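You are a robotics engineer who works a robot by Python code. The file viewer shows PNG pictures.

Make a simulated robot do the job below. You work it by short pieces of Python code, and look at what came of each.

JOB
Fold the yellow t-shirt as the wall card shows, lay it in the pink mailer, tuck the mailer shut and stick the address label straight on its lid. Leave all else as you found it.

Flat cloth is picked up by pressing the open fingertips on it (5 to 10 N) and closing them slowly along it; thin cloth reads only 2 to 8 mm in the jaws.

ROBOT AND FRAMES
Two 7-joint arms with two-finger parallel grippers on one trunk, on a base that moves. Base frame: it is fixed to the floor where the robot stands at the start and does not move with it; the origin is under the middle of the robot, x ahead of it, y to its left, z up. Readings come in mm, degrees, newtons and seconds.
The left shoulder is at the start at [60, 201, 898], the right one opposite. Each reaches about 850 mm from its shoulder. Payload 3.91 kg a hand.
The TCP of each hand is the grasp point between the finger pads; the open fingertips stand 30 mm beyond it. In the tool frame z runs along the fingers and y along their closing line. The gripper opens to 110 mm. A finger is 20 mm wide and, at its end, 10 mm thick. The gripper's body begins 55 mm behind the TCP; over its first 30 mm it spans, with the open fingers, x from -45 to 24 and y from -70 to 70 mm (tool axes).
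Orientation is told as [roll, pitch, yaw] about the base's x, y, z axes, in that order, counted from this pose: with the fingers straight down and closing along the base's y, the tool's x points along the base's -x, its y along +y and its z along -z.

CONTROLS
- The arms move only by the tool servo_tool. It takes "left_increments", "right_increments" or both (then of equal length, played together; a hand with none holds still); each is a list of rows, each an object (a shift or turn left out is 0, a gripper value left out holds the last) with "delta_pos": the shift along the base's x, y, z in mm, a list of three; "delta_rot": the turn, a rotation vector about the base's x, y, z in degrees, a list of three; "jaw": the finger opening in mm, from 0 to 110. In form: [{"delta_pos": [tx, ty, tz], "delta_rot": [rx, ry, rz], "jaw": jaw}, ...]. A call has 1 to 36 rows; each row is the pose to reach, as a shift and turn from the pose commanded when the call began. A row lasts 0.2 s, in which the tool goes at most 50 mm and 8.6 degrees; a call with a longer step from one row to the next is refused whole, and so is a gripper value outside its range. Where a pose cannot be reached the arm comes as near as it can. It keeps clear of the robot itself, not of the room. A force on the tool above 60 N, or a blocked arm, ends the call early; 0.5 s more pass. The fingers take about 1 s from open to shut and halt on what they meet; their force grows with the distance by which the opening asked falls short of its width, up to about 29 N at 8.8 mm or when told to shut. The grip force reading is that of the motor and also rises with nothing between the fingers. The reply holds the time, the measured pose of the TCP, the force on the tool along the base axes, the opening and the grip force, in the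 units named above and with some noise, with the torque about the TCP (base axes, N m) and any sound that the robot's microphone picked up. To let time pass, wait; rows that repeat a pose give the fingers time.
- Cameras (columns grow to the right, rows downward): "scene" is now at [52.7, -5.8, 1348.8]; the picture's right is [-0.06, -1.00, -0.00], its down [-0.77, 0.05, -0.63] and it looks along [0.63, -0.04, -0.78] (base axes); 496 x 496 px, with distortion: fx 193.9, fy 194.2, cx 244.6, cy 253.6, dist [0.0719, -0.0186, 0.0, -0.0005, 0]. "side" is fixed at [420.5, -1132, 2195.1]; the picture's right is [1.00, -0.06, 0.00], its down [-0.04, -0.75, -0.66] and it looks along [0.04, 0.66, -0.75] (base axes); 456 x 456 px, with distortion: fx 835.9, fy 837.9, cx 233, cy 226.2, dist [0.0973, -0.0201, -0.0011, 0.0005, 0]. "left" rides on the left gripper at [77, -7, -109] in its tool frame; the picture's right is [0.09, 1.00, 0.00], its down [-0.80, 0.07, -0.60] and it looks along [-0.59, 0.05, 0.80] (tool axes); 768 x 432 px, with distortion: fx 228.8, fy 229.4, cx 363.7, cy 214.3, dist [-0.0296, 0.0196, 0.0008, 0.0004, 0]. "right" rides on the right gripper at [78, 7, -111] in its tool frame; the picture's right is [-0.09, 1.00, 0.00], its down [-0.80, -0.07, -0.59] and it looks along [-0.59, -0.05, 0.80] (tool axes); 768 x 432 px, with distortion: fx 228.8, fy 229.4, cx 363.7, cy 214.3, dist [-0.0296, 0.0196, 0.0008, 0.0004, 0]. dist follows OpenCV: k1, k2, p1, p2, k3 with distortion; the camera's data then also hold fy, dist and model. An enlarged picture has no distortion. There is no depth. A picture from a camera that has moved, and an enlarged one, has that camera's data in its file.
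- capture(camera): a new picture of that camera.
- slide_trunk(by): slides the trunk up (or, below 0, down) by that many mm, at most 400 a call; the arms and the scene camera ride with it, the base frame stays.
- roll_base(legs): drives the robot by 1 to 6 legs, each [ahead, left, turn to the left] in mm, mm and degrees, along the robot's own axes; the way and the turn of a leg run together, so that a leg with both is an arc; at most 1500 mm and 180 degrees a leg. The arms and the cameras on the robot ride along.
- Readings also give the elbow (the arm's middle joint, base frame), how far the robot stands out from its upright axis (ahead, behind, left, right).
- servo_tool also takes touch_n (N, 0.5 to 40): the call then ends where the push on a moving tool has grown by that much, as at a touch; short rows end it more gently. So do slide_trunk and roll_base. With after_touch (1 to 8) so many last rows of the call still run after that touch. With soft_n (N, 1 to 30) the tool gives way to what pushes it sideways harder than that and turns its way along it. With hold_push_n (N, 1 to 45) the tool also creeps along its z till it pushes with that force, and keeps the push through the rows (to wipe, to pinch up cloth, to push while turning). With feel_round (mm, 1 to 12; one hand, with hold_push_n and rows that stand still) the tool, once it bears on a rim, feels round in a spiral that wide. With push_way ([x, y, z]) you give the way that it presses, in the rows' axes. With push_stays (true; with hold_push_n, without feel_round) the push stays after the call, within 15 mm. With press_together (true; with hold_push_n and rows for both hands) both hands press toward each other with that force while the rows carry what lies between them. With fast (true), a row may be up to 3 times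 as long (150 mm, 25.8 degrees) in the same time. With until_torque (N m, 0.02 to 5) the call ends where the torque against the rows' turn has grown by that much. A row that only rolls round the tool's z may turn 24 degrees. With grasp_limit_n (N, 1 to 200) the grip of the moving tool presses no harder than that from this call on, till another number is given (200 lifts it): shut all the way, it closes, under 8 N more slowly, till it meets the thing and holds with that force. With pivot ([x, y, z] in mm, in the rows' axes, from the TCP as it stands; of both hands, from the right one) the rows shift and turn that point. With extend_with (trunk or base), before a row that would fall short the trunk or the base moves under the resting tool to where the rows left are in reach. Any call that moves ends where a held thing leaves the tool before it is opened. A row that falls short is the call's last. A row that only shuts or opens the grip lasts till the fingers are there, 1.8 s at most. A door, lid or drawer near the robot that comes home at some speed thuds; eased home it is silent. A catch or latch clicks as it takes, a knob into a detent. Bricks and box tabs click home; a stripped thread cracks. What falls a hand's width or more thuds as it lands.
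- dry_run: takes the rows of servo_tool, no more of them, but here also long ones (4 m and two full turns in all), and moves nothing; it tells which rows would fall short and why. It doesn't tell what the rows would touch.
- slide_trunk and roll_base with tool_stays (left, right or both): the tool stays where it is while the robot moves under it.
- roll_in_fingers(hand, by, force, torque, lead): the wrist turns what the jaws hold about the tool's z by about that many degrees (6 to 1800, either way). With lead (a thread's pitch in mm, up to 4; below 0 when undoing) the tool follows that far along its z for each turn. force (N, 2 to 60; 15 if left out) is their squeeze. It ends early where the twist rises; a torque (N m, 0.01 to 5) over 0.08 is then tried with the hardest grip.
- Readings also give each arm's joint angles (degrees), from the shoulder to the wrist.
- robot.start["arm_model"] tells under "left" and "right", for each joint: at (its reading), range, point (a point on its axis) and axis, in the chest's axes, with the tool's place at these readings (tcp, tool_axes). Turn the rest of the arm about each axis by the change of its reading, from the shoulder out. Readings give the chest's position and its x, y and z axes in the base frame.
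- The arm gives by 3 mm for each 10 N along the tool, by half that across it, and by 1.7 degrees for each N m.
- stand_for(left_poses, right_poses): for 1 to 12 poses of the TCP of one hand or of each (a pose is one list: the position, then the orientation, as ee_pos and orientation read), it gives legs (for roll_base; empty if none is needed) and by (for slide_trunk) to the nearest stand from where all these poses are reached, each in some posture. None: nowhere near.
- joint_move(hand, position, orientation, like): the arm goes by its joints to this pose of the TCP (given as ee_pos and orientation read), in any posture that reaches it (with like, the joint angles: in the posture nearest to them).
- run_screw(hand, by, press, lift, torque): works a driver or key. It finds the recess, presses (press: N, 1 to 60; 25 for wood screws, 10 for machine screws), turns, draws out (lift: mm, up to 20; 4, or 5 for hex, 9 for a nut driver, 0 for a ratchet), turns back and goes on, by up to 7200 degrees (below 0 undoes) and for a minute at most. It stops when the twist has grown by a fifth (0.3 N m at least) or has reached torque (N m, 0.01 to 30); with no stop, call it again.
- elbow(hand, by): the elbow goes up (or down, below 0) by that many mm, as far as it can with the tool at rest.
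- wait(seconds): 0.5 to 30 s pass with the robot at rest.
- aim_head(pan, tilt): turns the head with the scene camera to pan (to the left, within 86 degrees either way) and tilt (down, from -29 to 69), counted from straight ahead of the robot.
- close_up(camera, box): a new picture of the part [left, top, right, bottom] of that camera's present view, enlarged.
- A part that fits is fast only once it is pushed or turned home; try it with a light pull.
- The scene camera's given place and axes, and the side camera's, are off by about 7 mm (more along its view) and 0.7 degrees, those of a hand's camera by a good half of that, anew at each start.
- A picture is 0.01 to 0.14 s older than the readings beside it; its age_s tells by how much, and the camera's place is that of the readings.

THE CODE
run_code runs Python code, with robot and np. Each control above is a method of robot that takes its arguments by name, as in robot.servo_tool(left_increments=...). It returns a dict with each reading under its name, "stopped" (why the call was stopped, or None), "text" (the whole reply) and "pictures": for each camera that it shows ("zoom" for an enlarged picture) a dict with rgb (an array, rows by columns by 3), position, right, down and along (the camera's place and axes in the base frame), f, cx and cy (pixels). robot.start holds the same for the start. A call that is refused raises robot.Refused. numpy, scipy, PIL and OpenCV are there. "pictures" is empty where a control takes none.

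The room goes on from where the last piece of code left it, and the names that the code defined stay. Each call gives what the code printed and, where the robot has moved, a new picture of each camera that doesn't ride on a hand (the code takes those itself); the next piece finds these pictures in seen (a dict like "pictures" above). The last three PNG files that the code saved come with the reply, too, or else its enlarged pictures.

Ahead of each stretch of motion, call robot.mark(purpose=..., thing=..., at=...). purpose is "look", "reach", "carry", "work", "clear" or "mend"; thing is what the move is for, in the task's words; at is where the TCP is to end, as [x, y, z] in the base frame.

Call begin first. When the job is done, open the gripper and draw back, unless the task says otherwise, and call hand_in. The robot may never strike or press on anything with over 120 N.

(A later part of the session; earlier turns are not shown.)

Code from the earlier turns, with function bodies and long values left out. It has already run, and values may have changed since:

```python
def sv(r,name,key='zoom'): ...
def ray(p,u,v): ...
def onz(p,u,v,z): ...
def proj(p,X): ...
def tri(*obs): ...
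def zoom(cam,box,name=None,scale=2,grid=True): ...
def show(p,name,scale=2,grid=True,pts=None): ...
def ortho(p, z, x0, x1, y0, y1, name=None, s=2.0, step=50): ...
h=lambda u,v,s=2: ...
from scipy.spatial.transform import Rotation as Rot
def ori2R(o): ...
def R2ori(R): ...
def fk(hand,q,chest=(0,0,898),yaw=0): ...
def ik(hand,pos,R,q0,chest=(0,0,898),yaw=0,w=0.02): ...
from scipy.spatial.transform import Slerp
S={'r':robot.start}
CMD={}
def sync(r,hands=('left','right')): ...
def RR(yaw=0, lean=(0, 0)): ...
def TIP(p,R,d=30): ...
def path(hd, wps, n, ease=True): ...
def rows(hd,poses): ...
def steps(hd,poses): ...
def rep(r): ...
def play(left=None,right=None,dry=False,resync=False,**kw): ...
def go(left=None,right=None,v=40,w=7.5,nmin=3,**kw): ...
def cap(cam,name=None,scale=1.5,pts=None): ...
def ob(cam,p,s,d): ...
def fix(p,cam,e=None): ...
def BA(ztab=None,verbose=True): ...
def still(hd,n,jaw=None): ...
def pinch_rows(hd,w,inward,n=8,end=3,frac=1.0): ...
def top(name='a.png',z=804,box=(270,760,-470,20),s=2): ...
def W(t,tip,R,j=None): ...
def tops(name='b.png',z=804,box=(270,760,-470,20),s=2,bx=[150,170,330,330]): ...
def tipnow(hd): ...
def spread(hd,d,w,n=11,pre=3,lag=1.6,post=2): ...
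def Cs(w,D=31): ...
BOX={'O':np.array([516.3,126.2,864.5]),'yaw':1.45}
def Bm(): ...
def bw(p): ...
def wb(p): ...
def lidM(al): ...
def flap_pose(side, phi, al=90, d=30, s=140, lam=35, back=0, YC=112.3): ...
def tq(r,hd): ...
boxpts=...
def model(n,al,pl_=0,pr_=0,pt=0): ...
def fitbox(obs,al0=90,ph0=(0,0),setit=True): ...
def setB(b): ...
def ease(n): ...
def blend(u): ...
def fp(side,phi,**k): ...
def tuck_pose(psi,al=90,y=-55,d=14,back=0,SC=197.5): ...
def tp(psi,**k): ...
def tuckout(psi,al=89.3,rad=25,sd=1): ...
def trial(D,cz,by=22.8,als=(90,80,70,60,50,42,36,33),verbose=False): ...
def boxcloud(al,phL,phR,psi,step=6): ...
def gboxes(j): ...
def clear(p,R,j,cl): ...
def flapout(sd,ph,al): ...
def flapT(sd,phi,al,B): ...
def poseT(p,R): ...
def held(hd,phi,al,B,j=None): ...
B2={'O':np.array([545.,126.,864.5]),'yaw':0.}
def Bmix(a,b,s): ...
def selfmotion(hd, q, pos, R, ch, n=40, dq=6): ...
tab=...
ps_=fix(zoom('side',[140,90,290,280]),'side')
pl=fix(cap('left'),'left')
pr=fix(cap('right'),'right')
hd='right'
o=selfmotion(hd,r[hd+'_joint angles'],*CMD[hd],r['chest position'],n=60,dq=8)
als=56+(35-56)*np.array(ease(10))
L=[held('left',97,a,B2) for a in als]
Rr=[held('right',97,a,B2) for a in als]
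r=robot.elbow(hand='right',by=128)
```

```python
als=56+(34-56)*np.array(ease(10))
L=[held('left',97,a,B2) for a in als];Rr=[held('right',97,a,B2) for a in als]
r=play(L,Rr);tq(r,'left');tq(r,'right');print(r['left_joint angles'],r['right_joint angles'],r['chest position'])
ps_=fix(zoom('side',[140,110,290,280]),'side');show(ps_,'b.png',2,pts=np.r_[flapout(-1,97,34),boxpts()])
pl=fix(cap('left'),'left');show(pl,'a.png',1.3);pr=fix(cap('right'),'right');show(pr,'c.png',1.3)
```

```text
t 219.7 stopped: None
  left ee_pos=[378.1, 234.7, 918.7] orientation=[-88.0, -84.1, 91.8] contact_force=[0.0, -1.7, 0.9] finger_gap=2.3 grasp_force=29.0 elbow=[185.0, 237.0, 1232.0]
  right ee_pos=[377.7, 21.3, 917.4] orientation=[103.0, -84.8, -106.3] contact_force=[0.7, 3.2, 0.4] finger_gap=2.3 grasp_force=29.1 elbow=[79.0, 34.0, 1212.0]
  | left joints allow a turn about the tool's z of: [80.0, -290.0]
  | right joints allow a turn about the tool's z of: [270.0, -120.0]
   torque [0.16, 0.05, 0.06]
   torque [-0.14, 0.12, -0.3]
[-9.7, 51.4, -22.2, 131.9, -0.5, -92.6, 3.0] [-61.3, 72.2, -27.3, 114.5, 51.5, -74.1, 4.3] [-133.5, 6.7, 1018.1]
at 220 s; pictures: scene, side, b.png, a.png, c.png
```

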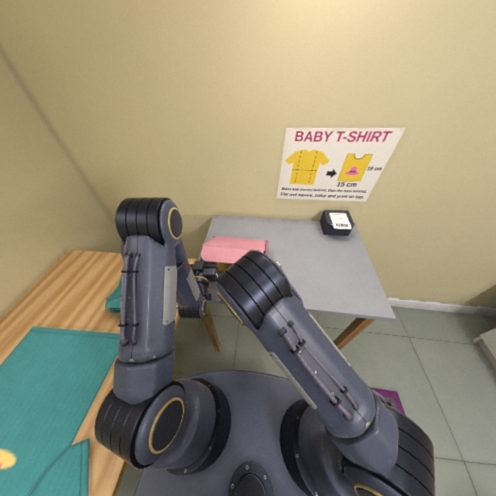

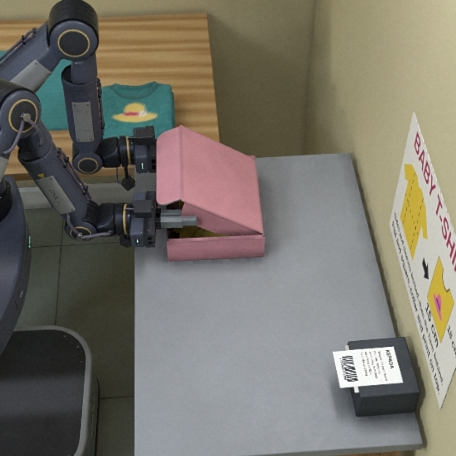

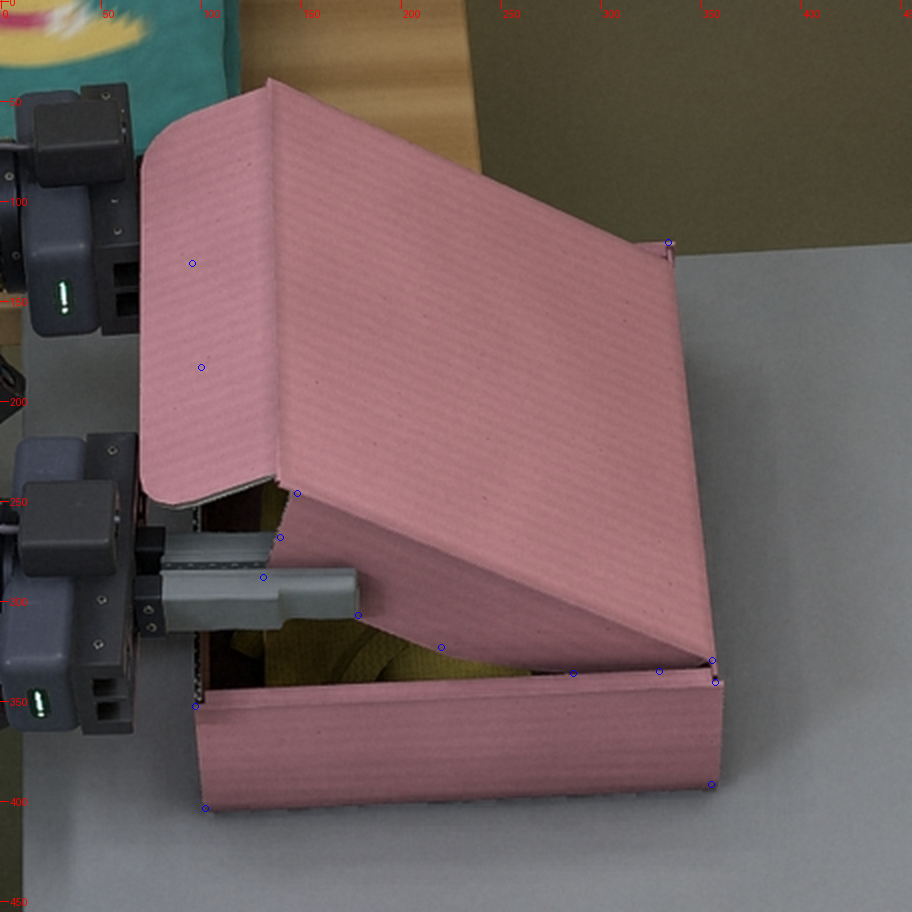

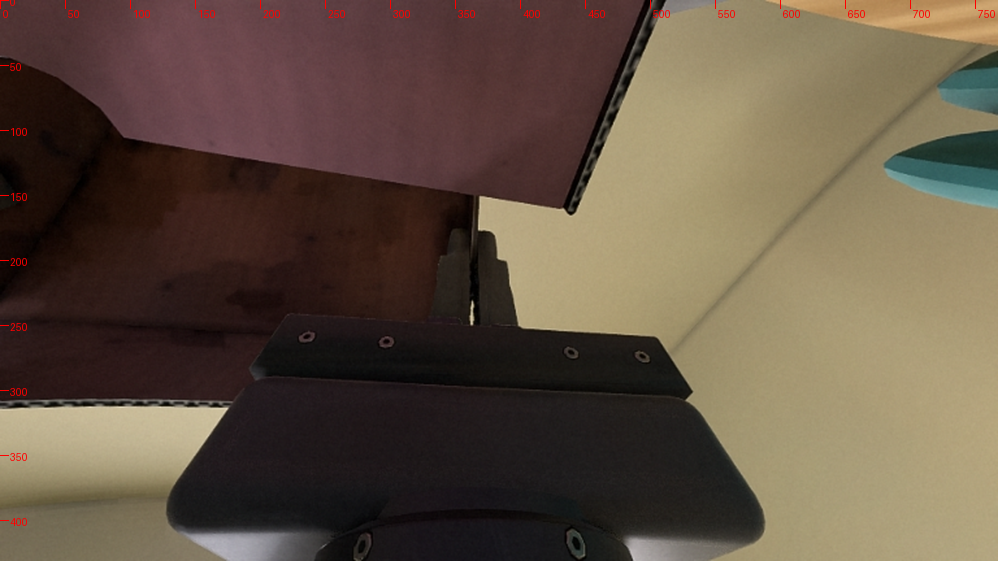

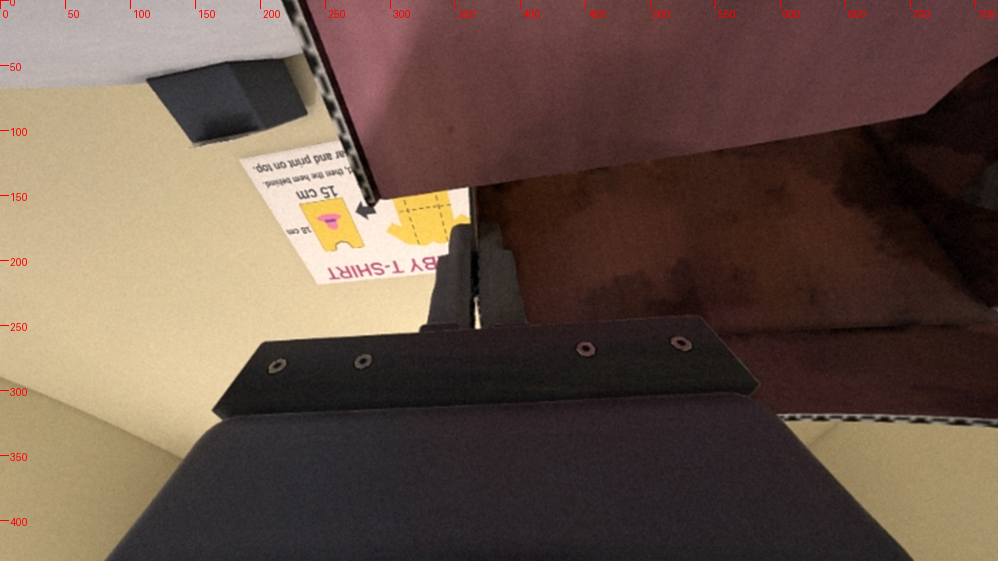

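```python
z=fix(zoom('side',[190,205,280,265]),'side');show(z,'b.png',2,pts=np.r_[flapout(-1,97,34),boxpts()])
def Lpose(al,psi,y=-30,sA=168,dB=31,up=0,SC=197.5,th=1.15):
    n,yv,sv=lidM(al).T;a=np.radians(psi);out=sv*np.cos(a)-n*np.sin(a);no=sv*np.sin(a)+n*np.cos(a)
    A=sv*sA+n*th;B=sv*SC+out*dB+no*th;ty=(B-A);j=np.linalg.norm(ty);ty/=j;tx=-yv;tz=np.cross(tx,ty)
    R=np.stack([tx,ty,tz],1);return bw((A+B)/2+yv*y-tz*up),Bm()@R,j
def simik(hd,ps,q=None,show_=True):
    r=S['r'];q=np.array(r[hd+'_joint angles']) if q is None else q;ch=r['chest position'];out=[]
    for p,R,_ in ps:
        q,e,ea=ik(hd,p,R,q,ch,0);pts=fk(hd,q,ch)[2];out.append((q,e+ea,pts[3],pts[5]))
        if show_:print(np.round(q),round(e+ea,1),np.round(pts[3]),np.round(pts[5]))
    return out
t0=tipnow('right');R0=CMD['right'][1];print(wb(t0))
tL,RL_,jL=Lpose(34,55,up=28);print(wb(tL),R2ori(RL_),jL)
sl=Slerp([0,1],Rot.from_matrix([R0,RL_]))
Rp=Rot.from_rotvec([0,np.radians(10),0]).as_matrix()@R0
wps=[W(.08,t0-4*R0[:,2],R0,15),W(.2,t0-42*R0[:,2]+[0,-2,0],R0,16),W(.34,bw([-196,-146,62]),Rp,18),W(.58,bw([-192,-150,140]),sl(.42).as_matrix(),30),W(.8,bw([-176,-90,145]),sl(.8).as_matrix(),50),W(1,tL,RL_,jL+3)]
psR=path('right',wps,26);print(steps('right',psR))
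cl={**boxcloud(34,97,92,55),**tab}
o=simik('right',psR,show_=False)
for (p,R,j),(q,e,el,wr) in zip(psR,o): print(np.round(wb(p+30*R[:,2])),round(j),list(clear(p,R,j,cl).values()),np.round(q),round(e,1),np.round(el))
rr=play(right=psR,dry=True)
```

```text
[-135.5 -108.4   53.1]
[-163.   -30.   125.5] [  91.2   80.2 -172.9] 54.73056001334838
(np.float64(23.06286322268835), np.float64(10.318063526787626))
[-136. -108.   53.] 5 ['5 fR', '0 fR', '9 tuck', '15 table', '72 table'] [-61.  72. -27. 114.  52. -74.   4.] 0.0 [  82.   34. 1212.]
[-137. -108.   53.] 10 ['7 fR', '0 fR', '9 tuck', '15 table', '72 table'] [-61.  72. -27. 114.  52. -74.   4.] 0.0 [  81.   35. 1213.]
[-140. -108.   53.] 15 ['10 fR', '3 fR', '10 tuck', '15 table', '74 table'] [-61.  72. -27. 115.  53. -74.   4.] 0.0 [  80.   35. 1213.]
[-147. -108.   53.] 15 ['10 fR', '3 fR', '15 tuck', '15 table', '77 table'] [-62.  72. -26. 116.  53. -75.   5.] 0.0 [  76.   37. 1214.]
[-161. -108.   53.] 16 ['10 fR', '4 fR', '28 tuck', '18 table', '86 table'] [-63.  72. -25. 118.  55. -76.   5.] 0.0 [  69.   39. 1216.]
[-175. -107.   53.] 16 ['11 fR', '7 fR', '41 tuck', '28 table', '95 table'] [-65.  72. -24. 119.  56. -77.   6.] 0.0 [  63.   42. 1217.]
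[-183. -111.   52.] 16 ['13 fR', '15 fR', '47 tuck', '40 table', '106 table'] [-65.  70. -24. 122.  56. -76.   5.] 0.0 [  59.   36. 1227.]
[-190. -125.   55.] 17 ['17 fR', '30 fR', '52 tuck', '55 table', '120 table'] [-65.  66. -24. 125.  55. -74.   5.] 0.0 [  57.   23. 1242.]
[-195. -141.   59.] 18 ['25 fR', '46 fR', '56 tuck', '69 table', '135 table'] [-64.  62. -25. 129.  53. -71.   5.] 0.0 [  55.    4. 1260.]
[-196. -147.   65.] 19 ['26 tuck', '52 fR', '59 tuck', '83 table', '140 tuck'] [-64.  57. -26. 132.  47. -67.   2.] 0.0 [  50.  -18. 1279.]
[-196. -149.   79.] 21 ['22 tuck', '52 tuck', '68 tuck', '104 table', '149 tuck'] [-63.  49. -30. 135.  36. -59.  -5.] 0.0 [  40.  -58. 1306.]
[-195. -150.   99.] 24 ['20 tuck', '52 tuck', '80 tuck', '124 tuck', '161 tuck'] [-63.  38. -34. 136.  27. -48. -14.] 0.0 [  20. -109. 1331.]
[-194. -151.  119.] 26 ['27 tuck', '56 lid', '94 tuck', '136 tuck', '174 tuck'] [-64.  29. -39. 134.  20. -33. -23.] 0.0 [  -4. -158. 1347.]
[-193. -151.  135.] 28 ['37 tuck', '61 lid', '108 tuck', '150 tuck', '189 tuck'] [-66.  22. -43. 130.  16. -18. -31.] 0.0 [ -22. -191. 1352.]
[-192. -149.  141.] 31 ['42 tuck', '62 lid', '118 tuck', '159 tuck', '199 tuck'] [-64.  19. -43. 125.  11.  -4. -36.] 0.0 [ -26. -209. 1353.]
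[-189. -142.  143.] 35 ['41 tuck', '56 lid', '123 tuck', '162 tuck', '203 tuck'] [-61.  20. -41. 117.   9.  11. -40.] 0.0 [ -20. -209. 1352.]
[-185. -128.  145.] 40 ['39 tuck', '48 lid', '123 tuck', '161 tuck', '203 tuck'] [-58.  23. -37. 109.   9.  24. -44.] 0.0 [  -5. -196. 1349.]
[-181. -113.  145.] 44 ['39 tuck', '40 lid', '122 lid', '159 tuck', '202 lid'] [-55.  28. -35.  99.   9.  37. -48.] 0.0 [  15. -176. 1344.]
[-178.  -99.  146.] 47 ['40 tuck', '36 lid', '117 lid', '154 lid', '197 lid'] [-53.  33. -32.  90.   9.  49. -52.] 0.0 [  36. -154. 1335.]
[-175.  -87.  145.] 50 ['41 tuck', '36 lid', '114 lid', '151 lid', '194 lid'] [-51.  38. -30.  81.   8.  59. -54.] 0.0 [  57. -135. 1324.]
[-172.  -76.  143.] 52 ['40 tuck', '36 tuck', '112 lid', '148 lid', '191 lid'] [-50.  42. -29.  75.   8.  66. -56.] 0.0 [  71. -119. 1314.]
[-170.  -65.  140.] 53 ['38 tuck', '35 tuck', '111 lid', '145 lid', '188 lid'] [-49.  46. -28.  69.   8.  71. -57.] 0.0 [  86. -105. 1302.]
[-168.  -55.  137.] 55 ['35 tuck', '34 lid', '108 lid', '142 lid', '186 lid'] [-48.  50. -27.  63.   8.  77. -58.] 0.0 [  99.  -91. 1289.]
[-166.  -46.  133.] 56 ['33 tuck', '32 lid', '106 lid', '140 lid', '184 lid'] [-47.  53. -26.  58.   8.  82. -59.] 0.0 [ 112.  -78. 1276.]
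[-164.  -38.  129.] 57 ['30 tuck', '29 lid', '103 lid', '138 lid', '182 lid'] [-46.  57. -26.  52.   8.  87. -60.] 0.0 [ 123.  -66. 1261.]
[-163.  -30.  126.] 58 ['27 tuck', '27 lid', '100 lid', '137 lid', '180 lid'] [-45.  61. -25.  47.   7.  91. -61.] 0.0 [ 133.  -55. 1246.]
right max step 23.1 mm 10.3 deg
every row is in reach
at 220 s; pictures: scene, side, b.png
```

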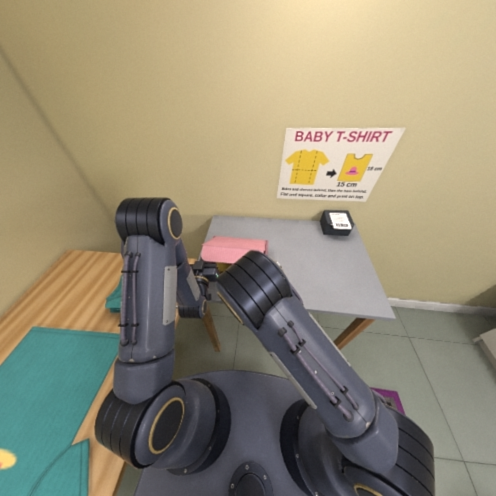

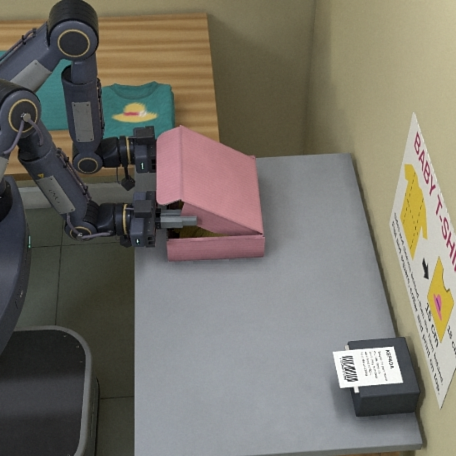

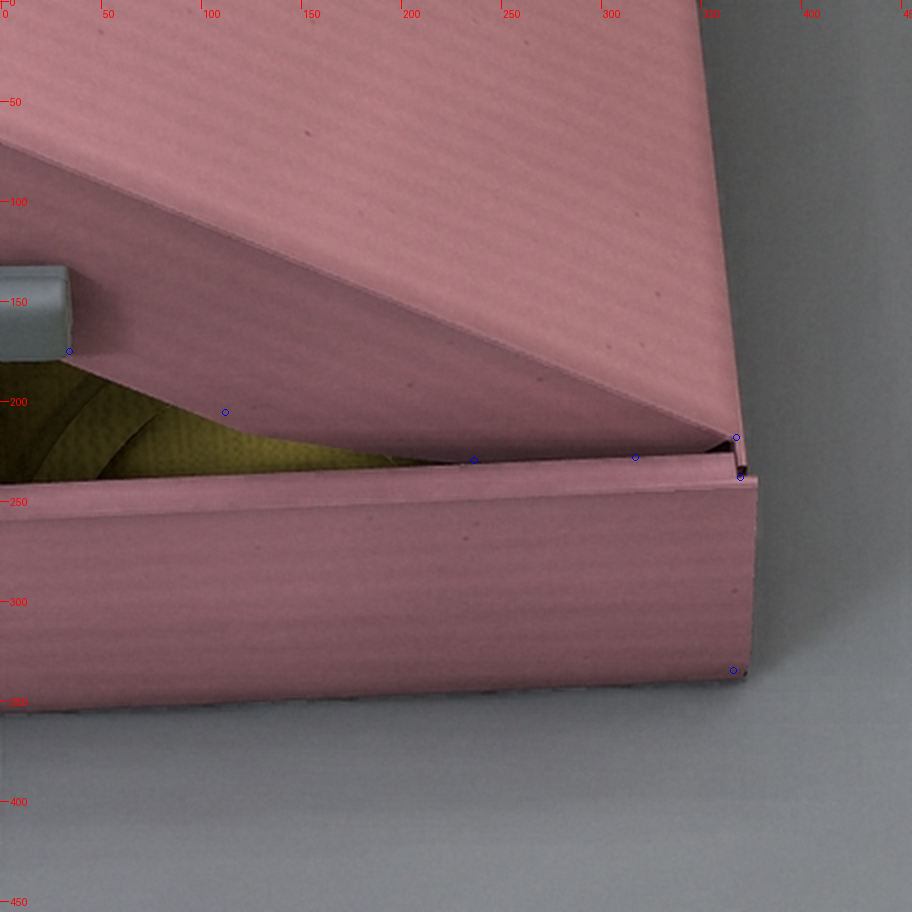

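```python
robot.mark(purpose='clear',thing="mailer's right side flap",at=[float(x) for x in TIP(bw([-196,-146,62]),Rp)])
p0,R0=CMD['right']
r=play(right=[(p0+[0,-1,0],R0,8),(p0+[0,-2.5,0],R0,18)]);tq(r,'left');tq(r,'right')
z=fix(zoom('side',[160,185,280,265]),'side');show(z,'b.png',2,pts=np.r_[flapout(-1,90,34),boxpts()])
z=zoom('right',[280,120,440,280],'c.png',1.2)
```

```text
t 220.9 stopped: None
  left ee_pos=[378.1, 234.9, 918.8] orientation=[-87.3, -84.1, 91.2] contact_force=[-0.1, -0.1, 1.5] finger_gap=2.3 grasp_force=29.0 elbow=[185.0, 237.0, 1232.0]
  right ee_pos=[378.1, 18.8, 918.2] orientation=[99.6, -84.5, -103.0] contact_force=[0.7, 2.9, 0.4] finger_gap=18.3 grasp_force=0.1 elbow=[80.0, 32.0, 1214.0]
  | right joints allow a turn about the tool's z of: [270.0, -120.0]
   torque [0.13, 0.02, 0.08]
   torque [-0.01, 0.05, -0.39]
at 221 s; pictures: scene, side, b.png, c.png
```

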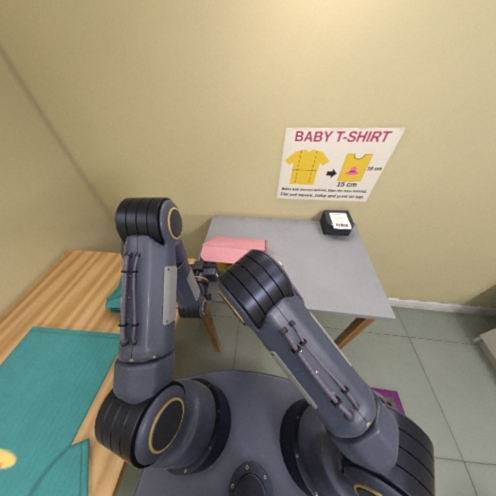

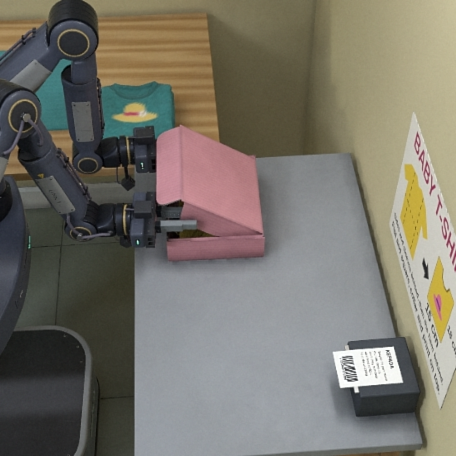

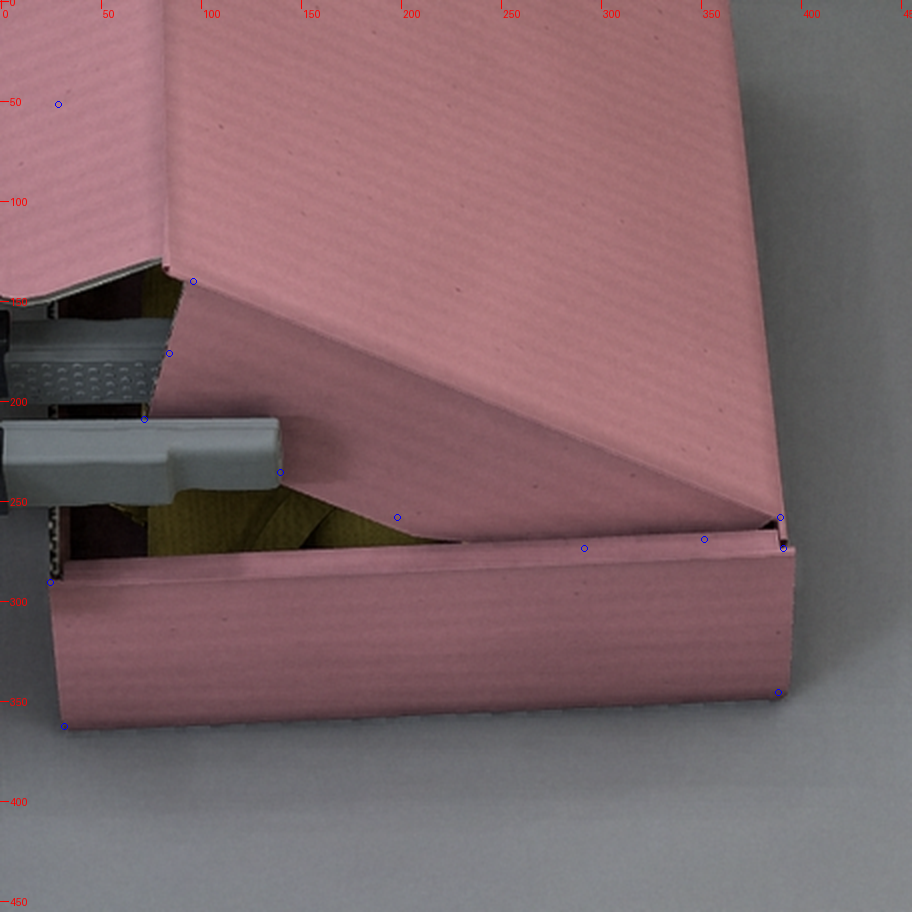

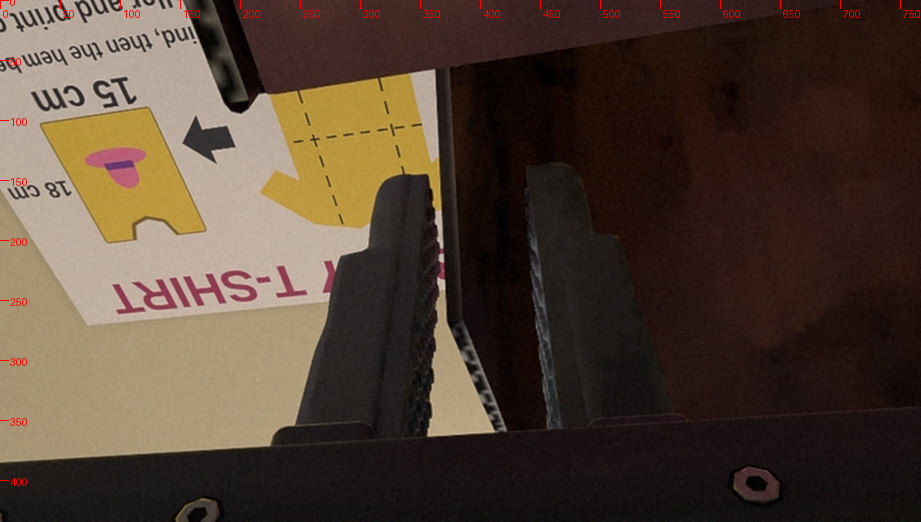

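```python
t0=tipnow('right');R0=CMD['right'][1]
wps=[W(.13,t0+[-42,-3,0],R0,18),W(.26,bw([-196,-146,62]),Rp,18),W(.52,bw([-192,-150,138]),sl(.42).as_matrix(),30),W(.76,bw([-176,-90,142]),sl(.78).as_matrix(),50),W(1,tL,RL_,jL+3)]
tg,Rg,_=Lpose(34,55)
robot.mark(purpose='reach',thing="mailer's lid and tuck flap",at=[float(x) for x in TIP(tg,Rg)])
r=go(right=wps,w=8.3);print(r['right_joint angles'],r['chest position'])
pr=fix(cap('right'),'right');show(pr,'c.png',1.5,pts=np.r_[tuckout(55,al=34,sd=-1),boxpts()])
ps_=fix(zoom('side',[140,110,290,280]),'side');show(ps_,'b.png',2,pts=np.r_[tuckout(55,al=34,sd=-1),boxpts()])
```

```text
t 227.3 stopped: None
  left ee_pos=[378.0, 234.7, 918.8] orientation=[-87.4, -84.1, 91.2] contact_force=[-0.4, -0.8, 1.3] finger_gap=2.3 grasp_force=29.1 elbow=[185.0, 237.0, 1232.0]
  right ee_pos=[383.5, 97.5, 1020.6] orientation=[6.3, -0.5, 90.4] contact_force=[0.7, -0.4, 0.3] finger_gap=58.5 grasp_force=0.1 elbow=[137.0, -67.0, 1246.0]
  | right joints allow a turn about the tool's z of: [250.0, -120.0]
[-43.2, 59.9, -19.6, 46.2, 3.5, 91.3, -59.2] [-133.4, 6.4, 1018.2]
at 227 s; pictures: scene, side, c.png, b.png
```

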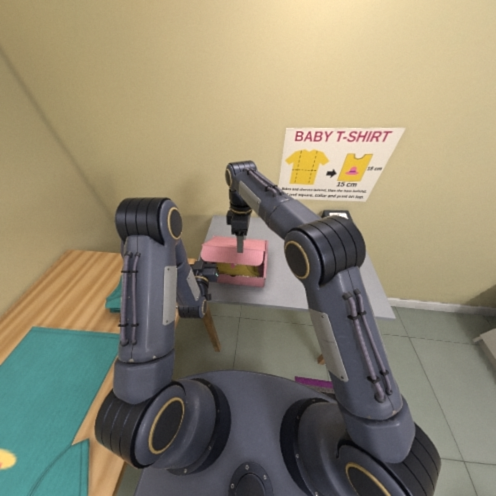

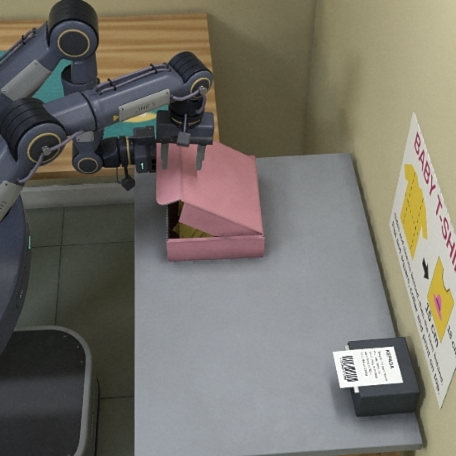

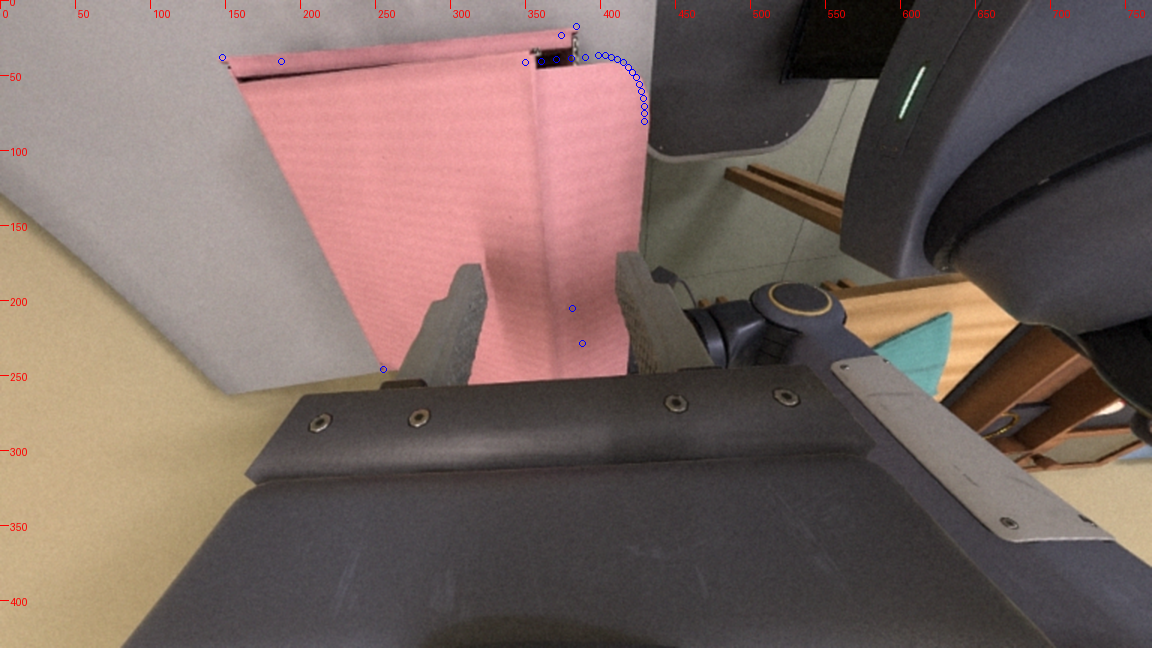

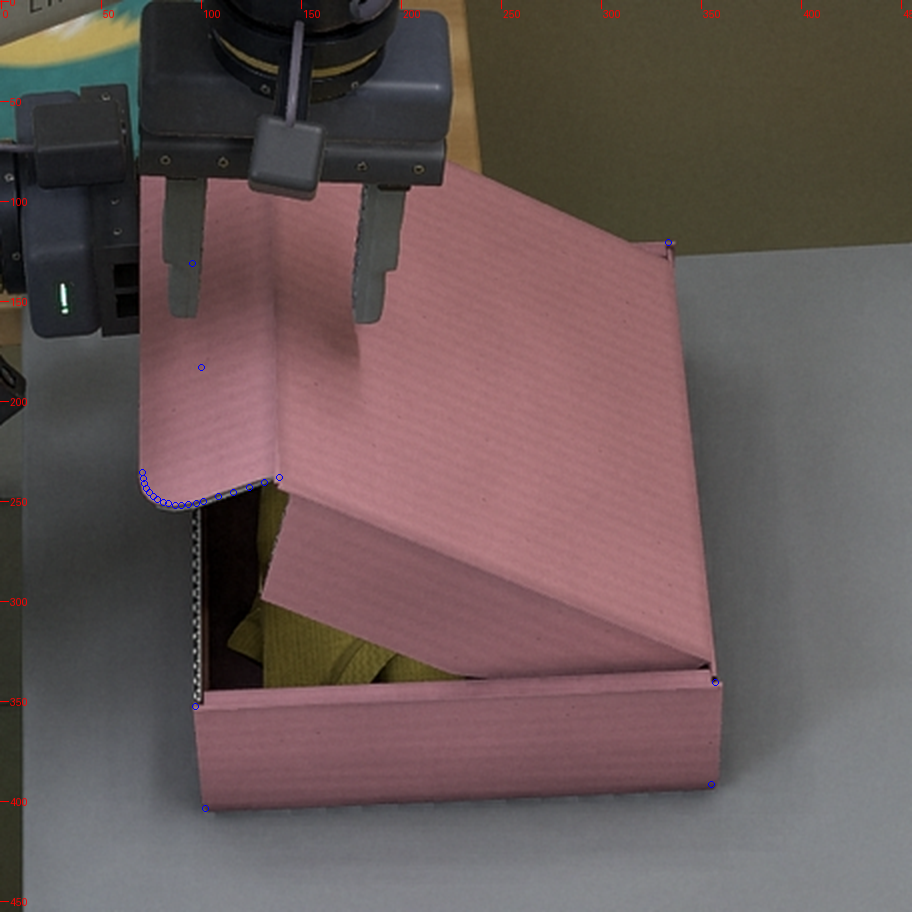

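```python
zr=fix(zoom('right',[130,0,450,180],'c.png',1.5),'right')
zs=fix(zoom('side',[150,115,280,270],'b.png',2),'side')
zc=fix(zoom('scene',[190,215,290,300],'a.png',1.6),'scene')
```

```text
at 227 s; pictures: c.png, b.png, a.png
```

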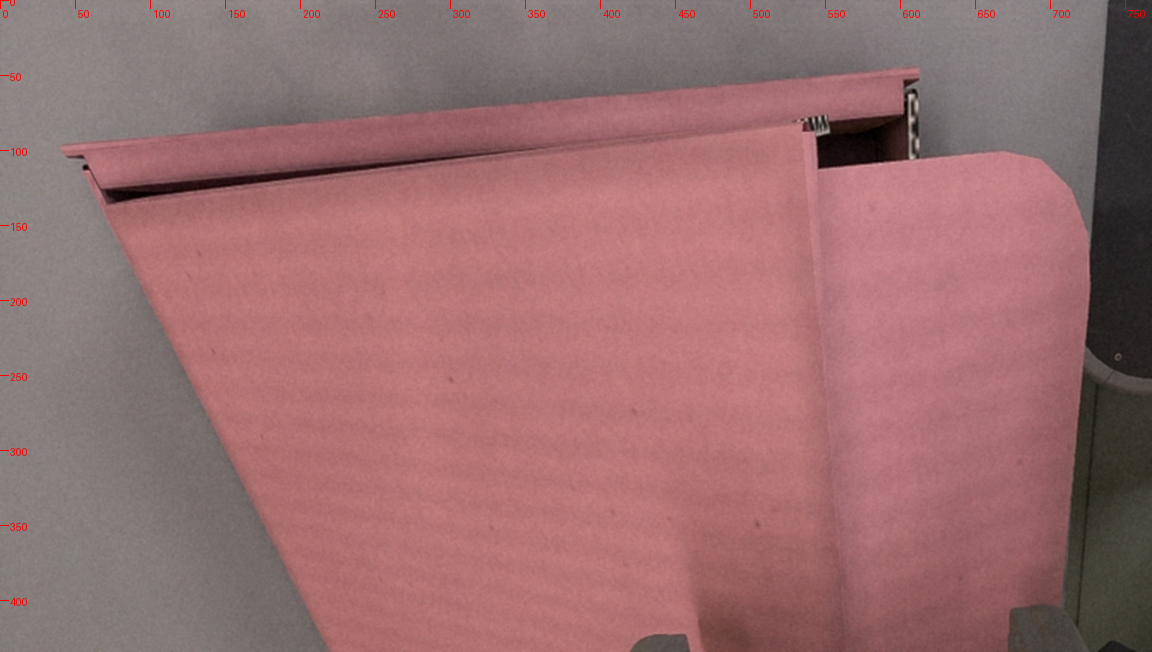

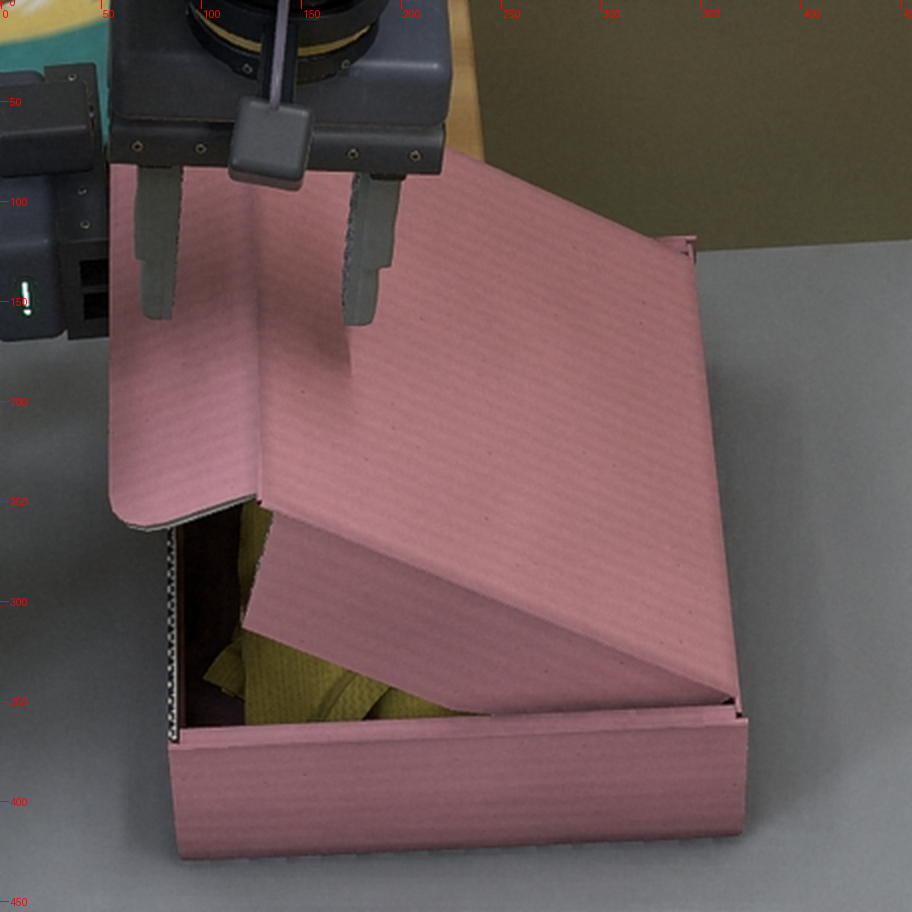

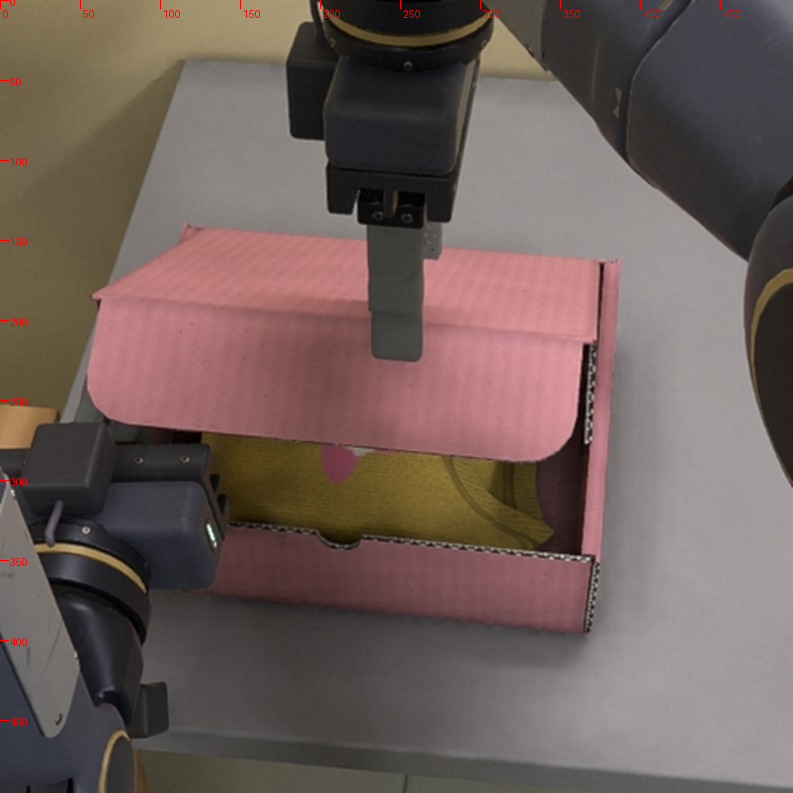

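```python
def T3(*a):
    o=tri(*[(p,*h(u,v,s)) for p,s,u,v in a]);P=o[0] if isinstance(o,tuple) else o
    return np.array(P)
for nm,a in {'FR_top':((zr,1.5,919,69),(zs,2,168,745),(zc,1.6,599,562)),'BR_top':((zr,1.5,62,145),(zs,2,748,718),(zc,1.6,620,262)),
  'tuck crease R':((zr,1.5,818,169),(zs,2,259,494),(zc,1.6,583,344)),'lid corner R':((zr,1.5,812,131),(zs,2,261,503),(zc,1.6,597,343)),
  'BL_top':((zs,2,697,236),(zc,1.6,186,224)),'hinge R':((zr,1.5,107,204),(zs,2,735,697),(zc,1.6,599,262)),'front wall inner R':((zr,1.5,906,92),(zs,2,179,739))}.items():
    P=T3(*a);b=wb(P);print(nm,np.round(P,1),np.round(b,1),'s %.1f al %.1f'%(np.hypot(b[0],b[2]),np.degrees(np.arctan2(b[2],-b[0]))))
print(BOX)
```

```text
FR_top [340.8   3.9 864.7] [-203.1 -123.4    0.2] s 203.1 al 0.1
BR_top [546.1   3.9 863.2] [   2.2 -123.4   -1.3] s 2.6 al -149.4
tuck crease R [377.8  20.7 974.3] [-166.1 -106.6  109.8] s 199.1 al 33.5
lid corner R [378.3  15.5 975.2] [-165.6 -111.8  110.7] s 199.2 al 33.8
BL_top [547.  252.2 862.6] [  3.1 124.9  -1.9] s 3.6 al -148.5
hinge R [543.   15.2 863.4] [  -0.9 -112.1   -1.1] s 1.4 al -50.7
front wall inner R [344.1   8.8 862. ] [-199.8 -118.5   -2.5] s 199.8 al -0.7
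{'O': array([543.9, 127.3, 864.5]), 'yaw': 0.0}
at 227 s; pictures: none, as the robot has not moved
```

```python
def lp(al,psi,j=None,**k):
    k.setdefault('SC',198.5);t,R,jj=Lpose(al,psi,**k);return (TIP(t,R),R,jj if j is None else j)
r=play(right=[lp(33.7,55,up=u) for u in(20,10,3,0)]);tq(r,'left');tq(r,'right')
zs=fix(zoom('side',[150,115,280,270],'b.png',2),'side')
```

```text
t 228.5 stopped: None
  left ee_pos=[377.9, 234.7, 918.5] orientation=[-88.2, -84.1, 92.0] contact_force=[-1.1, -0.3, 0.1] finger_gap=2.3 grasp_force=29.0 elbow=[186.0, 237.0, 1231.0]
  right ee_pos=[380.6, 97.5, 993.3] orientation=[6.2, -0.4, 90.3] contact_force=[0.8, -0.8, 3.0] finger_gap=55.4 grasp_force=0.1 elbow=[138.0, -66.0, 1246.0]
  | right joints allow a turn about the tool's z of: [250.0, -120.0]
   torque [0.12, -0.01, 0.04]
   torque [-0.01, -0.02, -0.03]
at 228 s; pictures: scene, side, b.png
```

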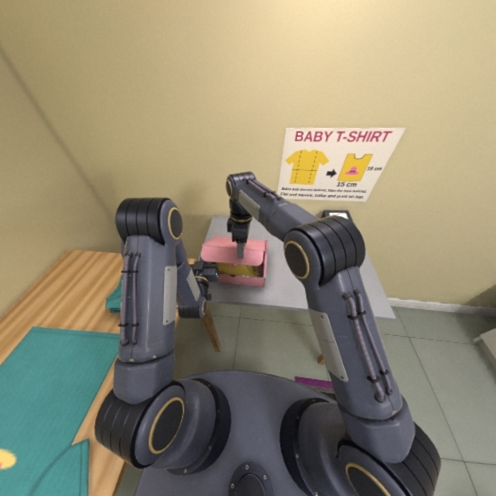

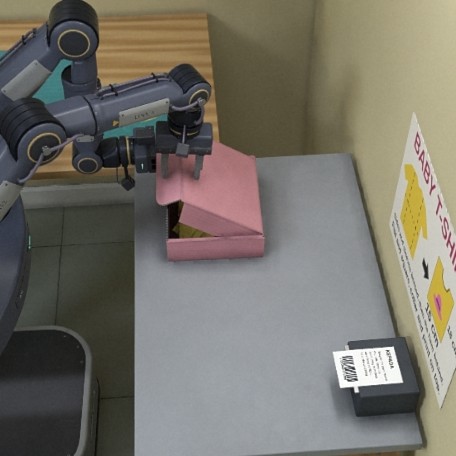

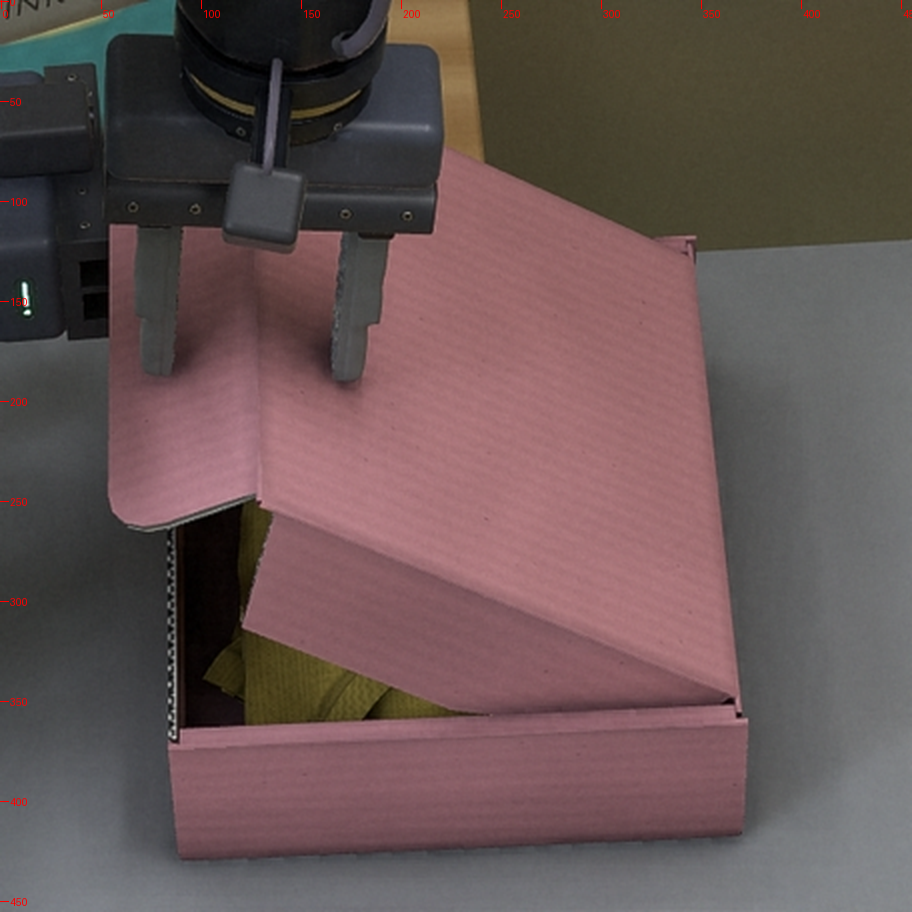

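```python
sd_=fix(seen['side'],'side')
print([np.round(onz(sd_,u,v,z)) for u,v,z in((175,150,795),(104,153,795),(173,135,835),(170,84,835))])
def gcloud(p,R,j,step=12):
    P=[]
    for bs in gboxes(j).values():
        for lo,hi in bs:
            g=np.meshgrid(*[np.linspace(a,b,max(2,int((b-a)/step)+1)) for a,b in zip(lo,hi)]);P.append(np.stack([x.ravel() for x in g],1))
    return np.concatenate(P)@R.T+p
teal={'teal':np.array([[x,y,z] for x in np.arange(180,372,10) for y in np.arange(312,460,12) for z in(800,820,845)])}
cl={**boxcloud(33.7,88,88,55),**tab,**teal,'right':gcloud(*CMD['right'],55)}
RB=RR(0,(-8,21));tB=bw([15.5,-2,-31]);print(R2ori(RB))
t0=tipnow('left');R0=CMD['left'][1];slL=Slerp([0,1],Rot.from_matrix([R0,RB]))
wpsL=[W(.07,t0+[0,3,0],R0,18),W(.2,t0+[-42,4,0],R0,18),W(.33,bw([-192,146,68]),slL(.12).as_matrix(),20),W(.52,bw([-140,160,125]),slL(.42).as_matrix(),36),W(.74,bw([-10,105,95]),slL(.8).as_matrix(),70),W(.9,tB+[9,0,0]-62*RB[:,2],RB,90),W(1,tB+[7,0,0]-22*RB[:,2],RB,90)]
psL=path('left',wpsL,26);print(steps('left',psL))
o=simik('left',psL,show_=False)
for (p,R,j),(q,e,el,wr) in zip(psL,o): print(np.round(wb(p+30*R[:,2])),round(j),list(clear(p,R,j,cl).values()),np.round(q),round(e,1),np.round(el))
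print(clear(TIP(tB,RB),RB,90,cl))
rr=play(left=psL+[(TIP(tB,RB),RB,90)],dry=True)
```

```text
[array([360., 353., 795.]), array([189., 352., 795.]), array([357., 362., 835.]), array([352., 553., 835.])]
[-21.1  -7.8   1.5]
(np.float64(56.43147375902527), np.float64(1.2095212733535243))
[-135.  109.   52.] 7 ['0 fL', '6 fL', '7 tuck', '16 table', '52 teal'] [-10.  52. -22. 131.  -0. -92.   3.] 0.0 [ 188.  238. 1229.]
[-135.  111.   52.] 14 ['1 fL', '8 fL', '7 tuck', '16 table', '51 teal'] [ -9.  52. -22. 131.  -1. -92.   3.] 0.0 [ 188.  239. 1229.]
[-136.  111.   52.] 18 ['4 fL', '10 fL', '7 tuck', '16 table', '50 teal'] [ -9.  52. -22. 131.  -1. -92.   3.] 0.0 [ 188.  239. 1229.]
[-145.  111.   52.] 18 ['4 fL', '10 fL', '11 tuck', '16 table', '50 teal'] [ -9.  52. -22. 133.  -1. -94.   3.] 0.0 [ 188.  240. 1229.]
[-160.  112.   52.] 18 ['6 fL', '10 fL', '25 tuck', '20 table', '50 teal'] [ -9.  52. -22. 136.  -1. -97.   4.] 0.0 [ 190.  240. 1227.]
[-174.  112.   52.] 18 ['8 fL', '10 fL', '39 tuck', '30 table', '50 teal'] [  -9.   53.  -23.  138.   -1. -100.    4.] 0.0 [ 192.  241. 1224.]
[-182.  116.   53.] 18 ['16 fL', '12 fL', '46 teal', '37 table', '46 teal'] [  -8.   53.  -23.  139.   -3. -102.    4.] 0.0 [ 192.  244. 1223.]
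[-188.  129.   58.] 19 ['30 fL', '15 fL', '47 teal', '43 wood', '37 teal'] [  -6.   51.  -26.  140.   -7. -103.    5.] 0.0 [ 188.  254. 1226.]
[-192.  143.   65.] 20 ['43 fL', '21 fL', '52 teal', '36 teal', '35 teal'] [  -5.   49.  -28.  141.  -11. -103.    7.] 0.0 [ 181.  264. 1232.]
[-190.  149.   75.] 23 ['49 fL', '22 tuck', '56 tuck', '31 teal', '41 teal'] [  -5.   47.  -30.  141.  -13. -101.    8.] 0.0 [ 172.  269. 1242.]
[-180.  154.   93.] 26 ['55 fL', '18 tuck', '47 tuck', '29 teal', '54 teal'] [ -6.  43. -31. 140. -15. -97.   9.] 0.0 [ 153.  272. 1260.]
[-165.  158.  111.] 30 ['59 fL', '18 tuck', '33 tuck', '34 teal', '69 teal'] [ -7.  39. -32. 138. -16. -91.  10.] 0.0 [ 134.  275. 1276.]
[-148.  160.  123.] 34 ['63 lid', '17 lid', '22 tuck', '40 teal', '78 teal'] [ -8.  37. -32. 135. -16. -87.  11.] 0.0 [ 125.  275. 1283.]
[-127.  159.  125.] 40 ['64 fL', '12 lid', '11 tuck', '40 teal', '74 teal'] [ -8.  38. -31. 131. -15. -85.  12.] 0.0 [ 131.  273. 1279.]
[-94. 151. 122.] 47 ['60 fL', '2 lid', '0 tuck', '17 rim', '43 tuck'] [ -8.  41. -29. 125. -13. -82.  13.] 0.0 [ 146.  266. 1268.]
[-57. 140. 116.] 55 ['52 fL', '7 lid', '0 lid', '2 fL', '8 tuck'] [ -9.  45. -27. 117. -11. -79.  14.] 0.0 [ 163.  256. 1254.]
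[-26. 125. 107.] 62 ['42 fL', '17 lid', '0 lid', '0 fL', '0 tuck'] [ -9.  50. -25. 111.  -8. -77.  14.] 0.0 [ 180.  247. 1238.]
[-11. 109.  98.] 68 ['30 fL', '17 lid', '0 lid', '0 fL', '0 tuck'] [ -9.  53. -23. 107.  -6. -77.  14.] 0.0 [ 192.  238. 1224.]
[-13.  87.  76.] 74 ['10 fL', '1 lid', '0 lid', '8 fL', '0 tuck'] [ -9.  58. -21. 106.  -4. -81.  13.] 0.0 [ 207.  226. 1205.]
[-21.  54.  32.] 79 ['0 lid', '0 lid', '0 fL', '0 table', '0 rim'] [-10.  66. -19. 105.   0. -87.  11.] 0.0 [ 230.  206. 1166.]
[-30.  22. -12.] 84 ['15 table', '11 lid', '0 table', '0 table', '0 rim'] [-10.  75. -16. 101.   3. -93.   9.] 0.0 [ 246.  185. 1123.]
[-36.   3. -39.] 88 ['0 table', '12 table', '0 rim', '14 table', '0 rim'] [-10.  80. -14.  98.   4. -95.   8.] 0.0 [ 253.  173. 1095.]
[-35.  -0. -42.] 90 ['0 table', '10 table', '0 rim', '17 table', '0 rim'] [-10.  81. -14.  97.   5. -95.   8.] 0.0 [ 254.  171. 1091.]
[-26.  -1. -41.] 90 ['0 table', '10 table', '0 table', '16 table', '0 rim'] [-10.  81. -14.  96.   4. -94.   8.] 0.0 [ 254.  172. 1091.]
[-13.  -1. -39.] 90 ['0 table', '13 table', '0 table', '14 table', '0 rim'] [-10.  81. -14.  93.   4. -91.   8.] 0.0 [ 254.  172. 1091.]
[  1.  -1. -35.] 90 ['0 rim', '3 rim', '0 table', '11 table', '0 rim'] [-10.  80. -14.  91.   4. -89.   8.] 0.0 [ 253.  173. 1093.]
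{'f+': '0 rim', 'f-': '0 rim', 'body': '0 table', 'cam': '6 table', 'wrist': '0 rim'}
left max step 56.4 mm 1.2 deg
every row is in reach
at 229 s; pictures: scene, side
```

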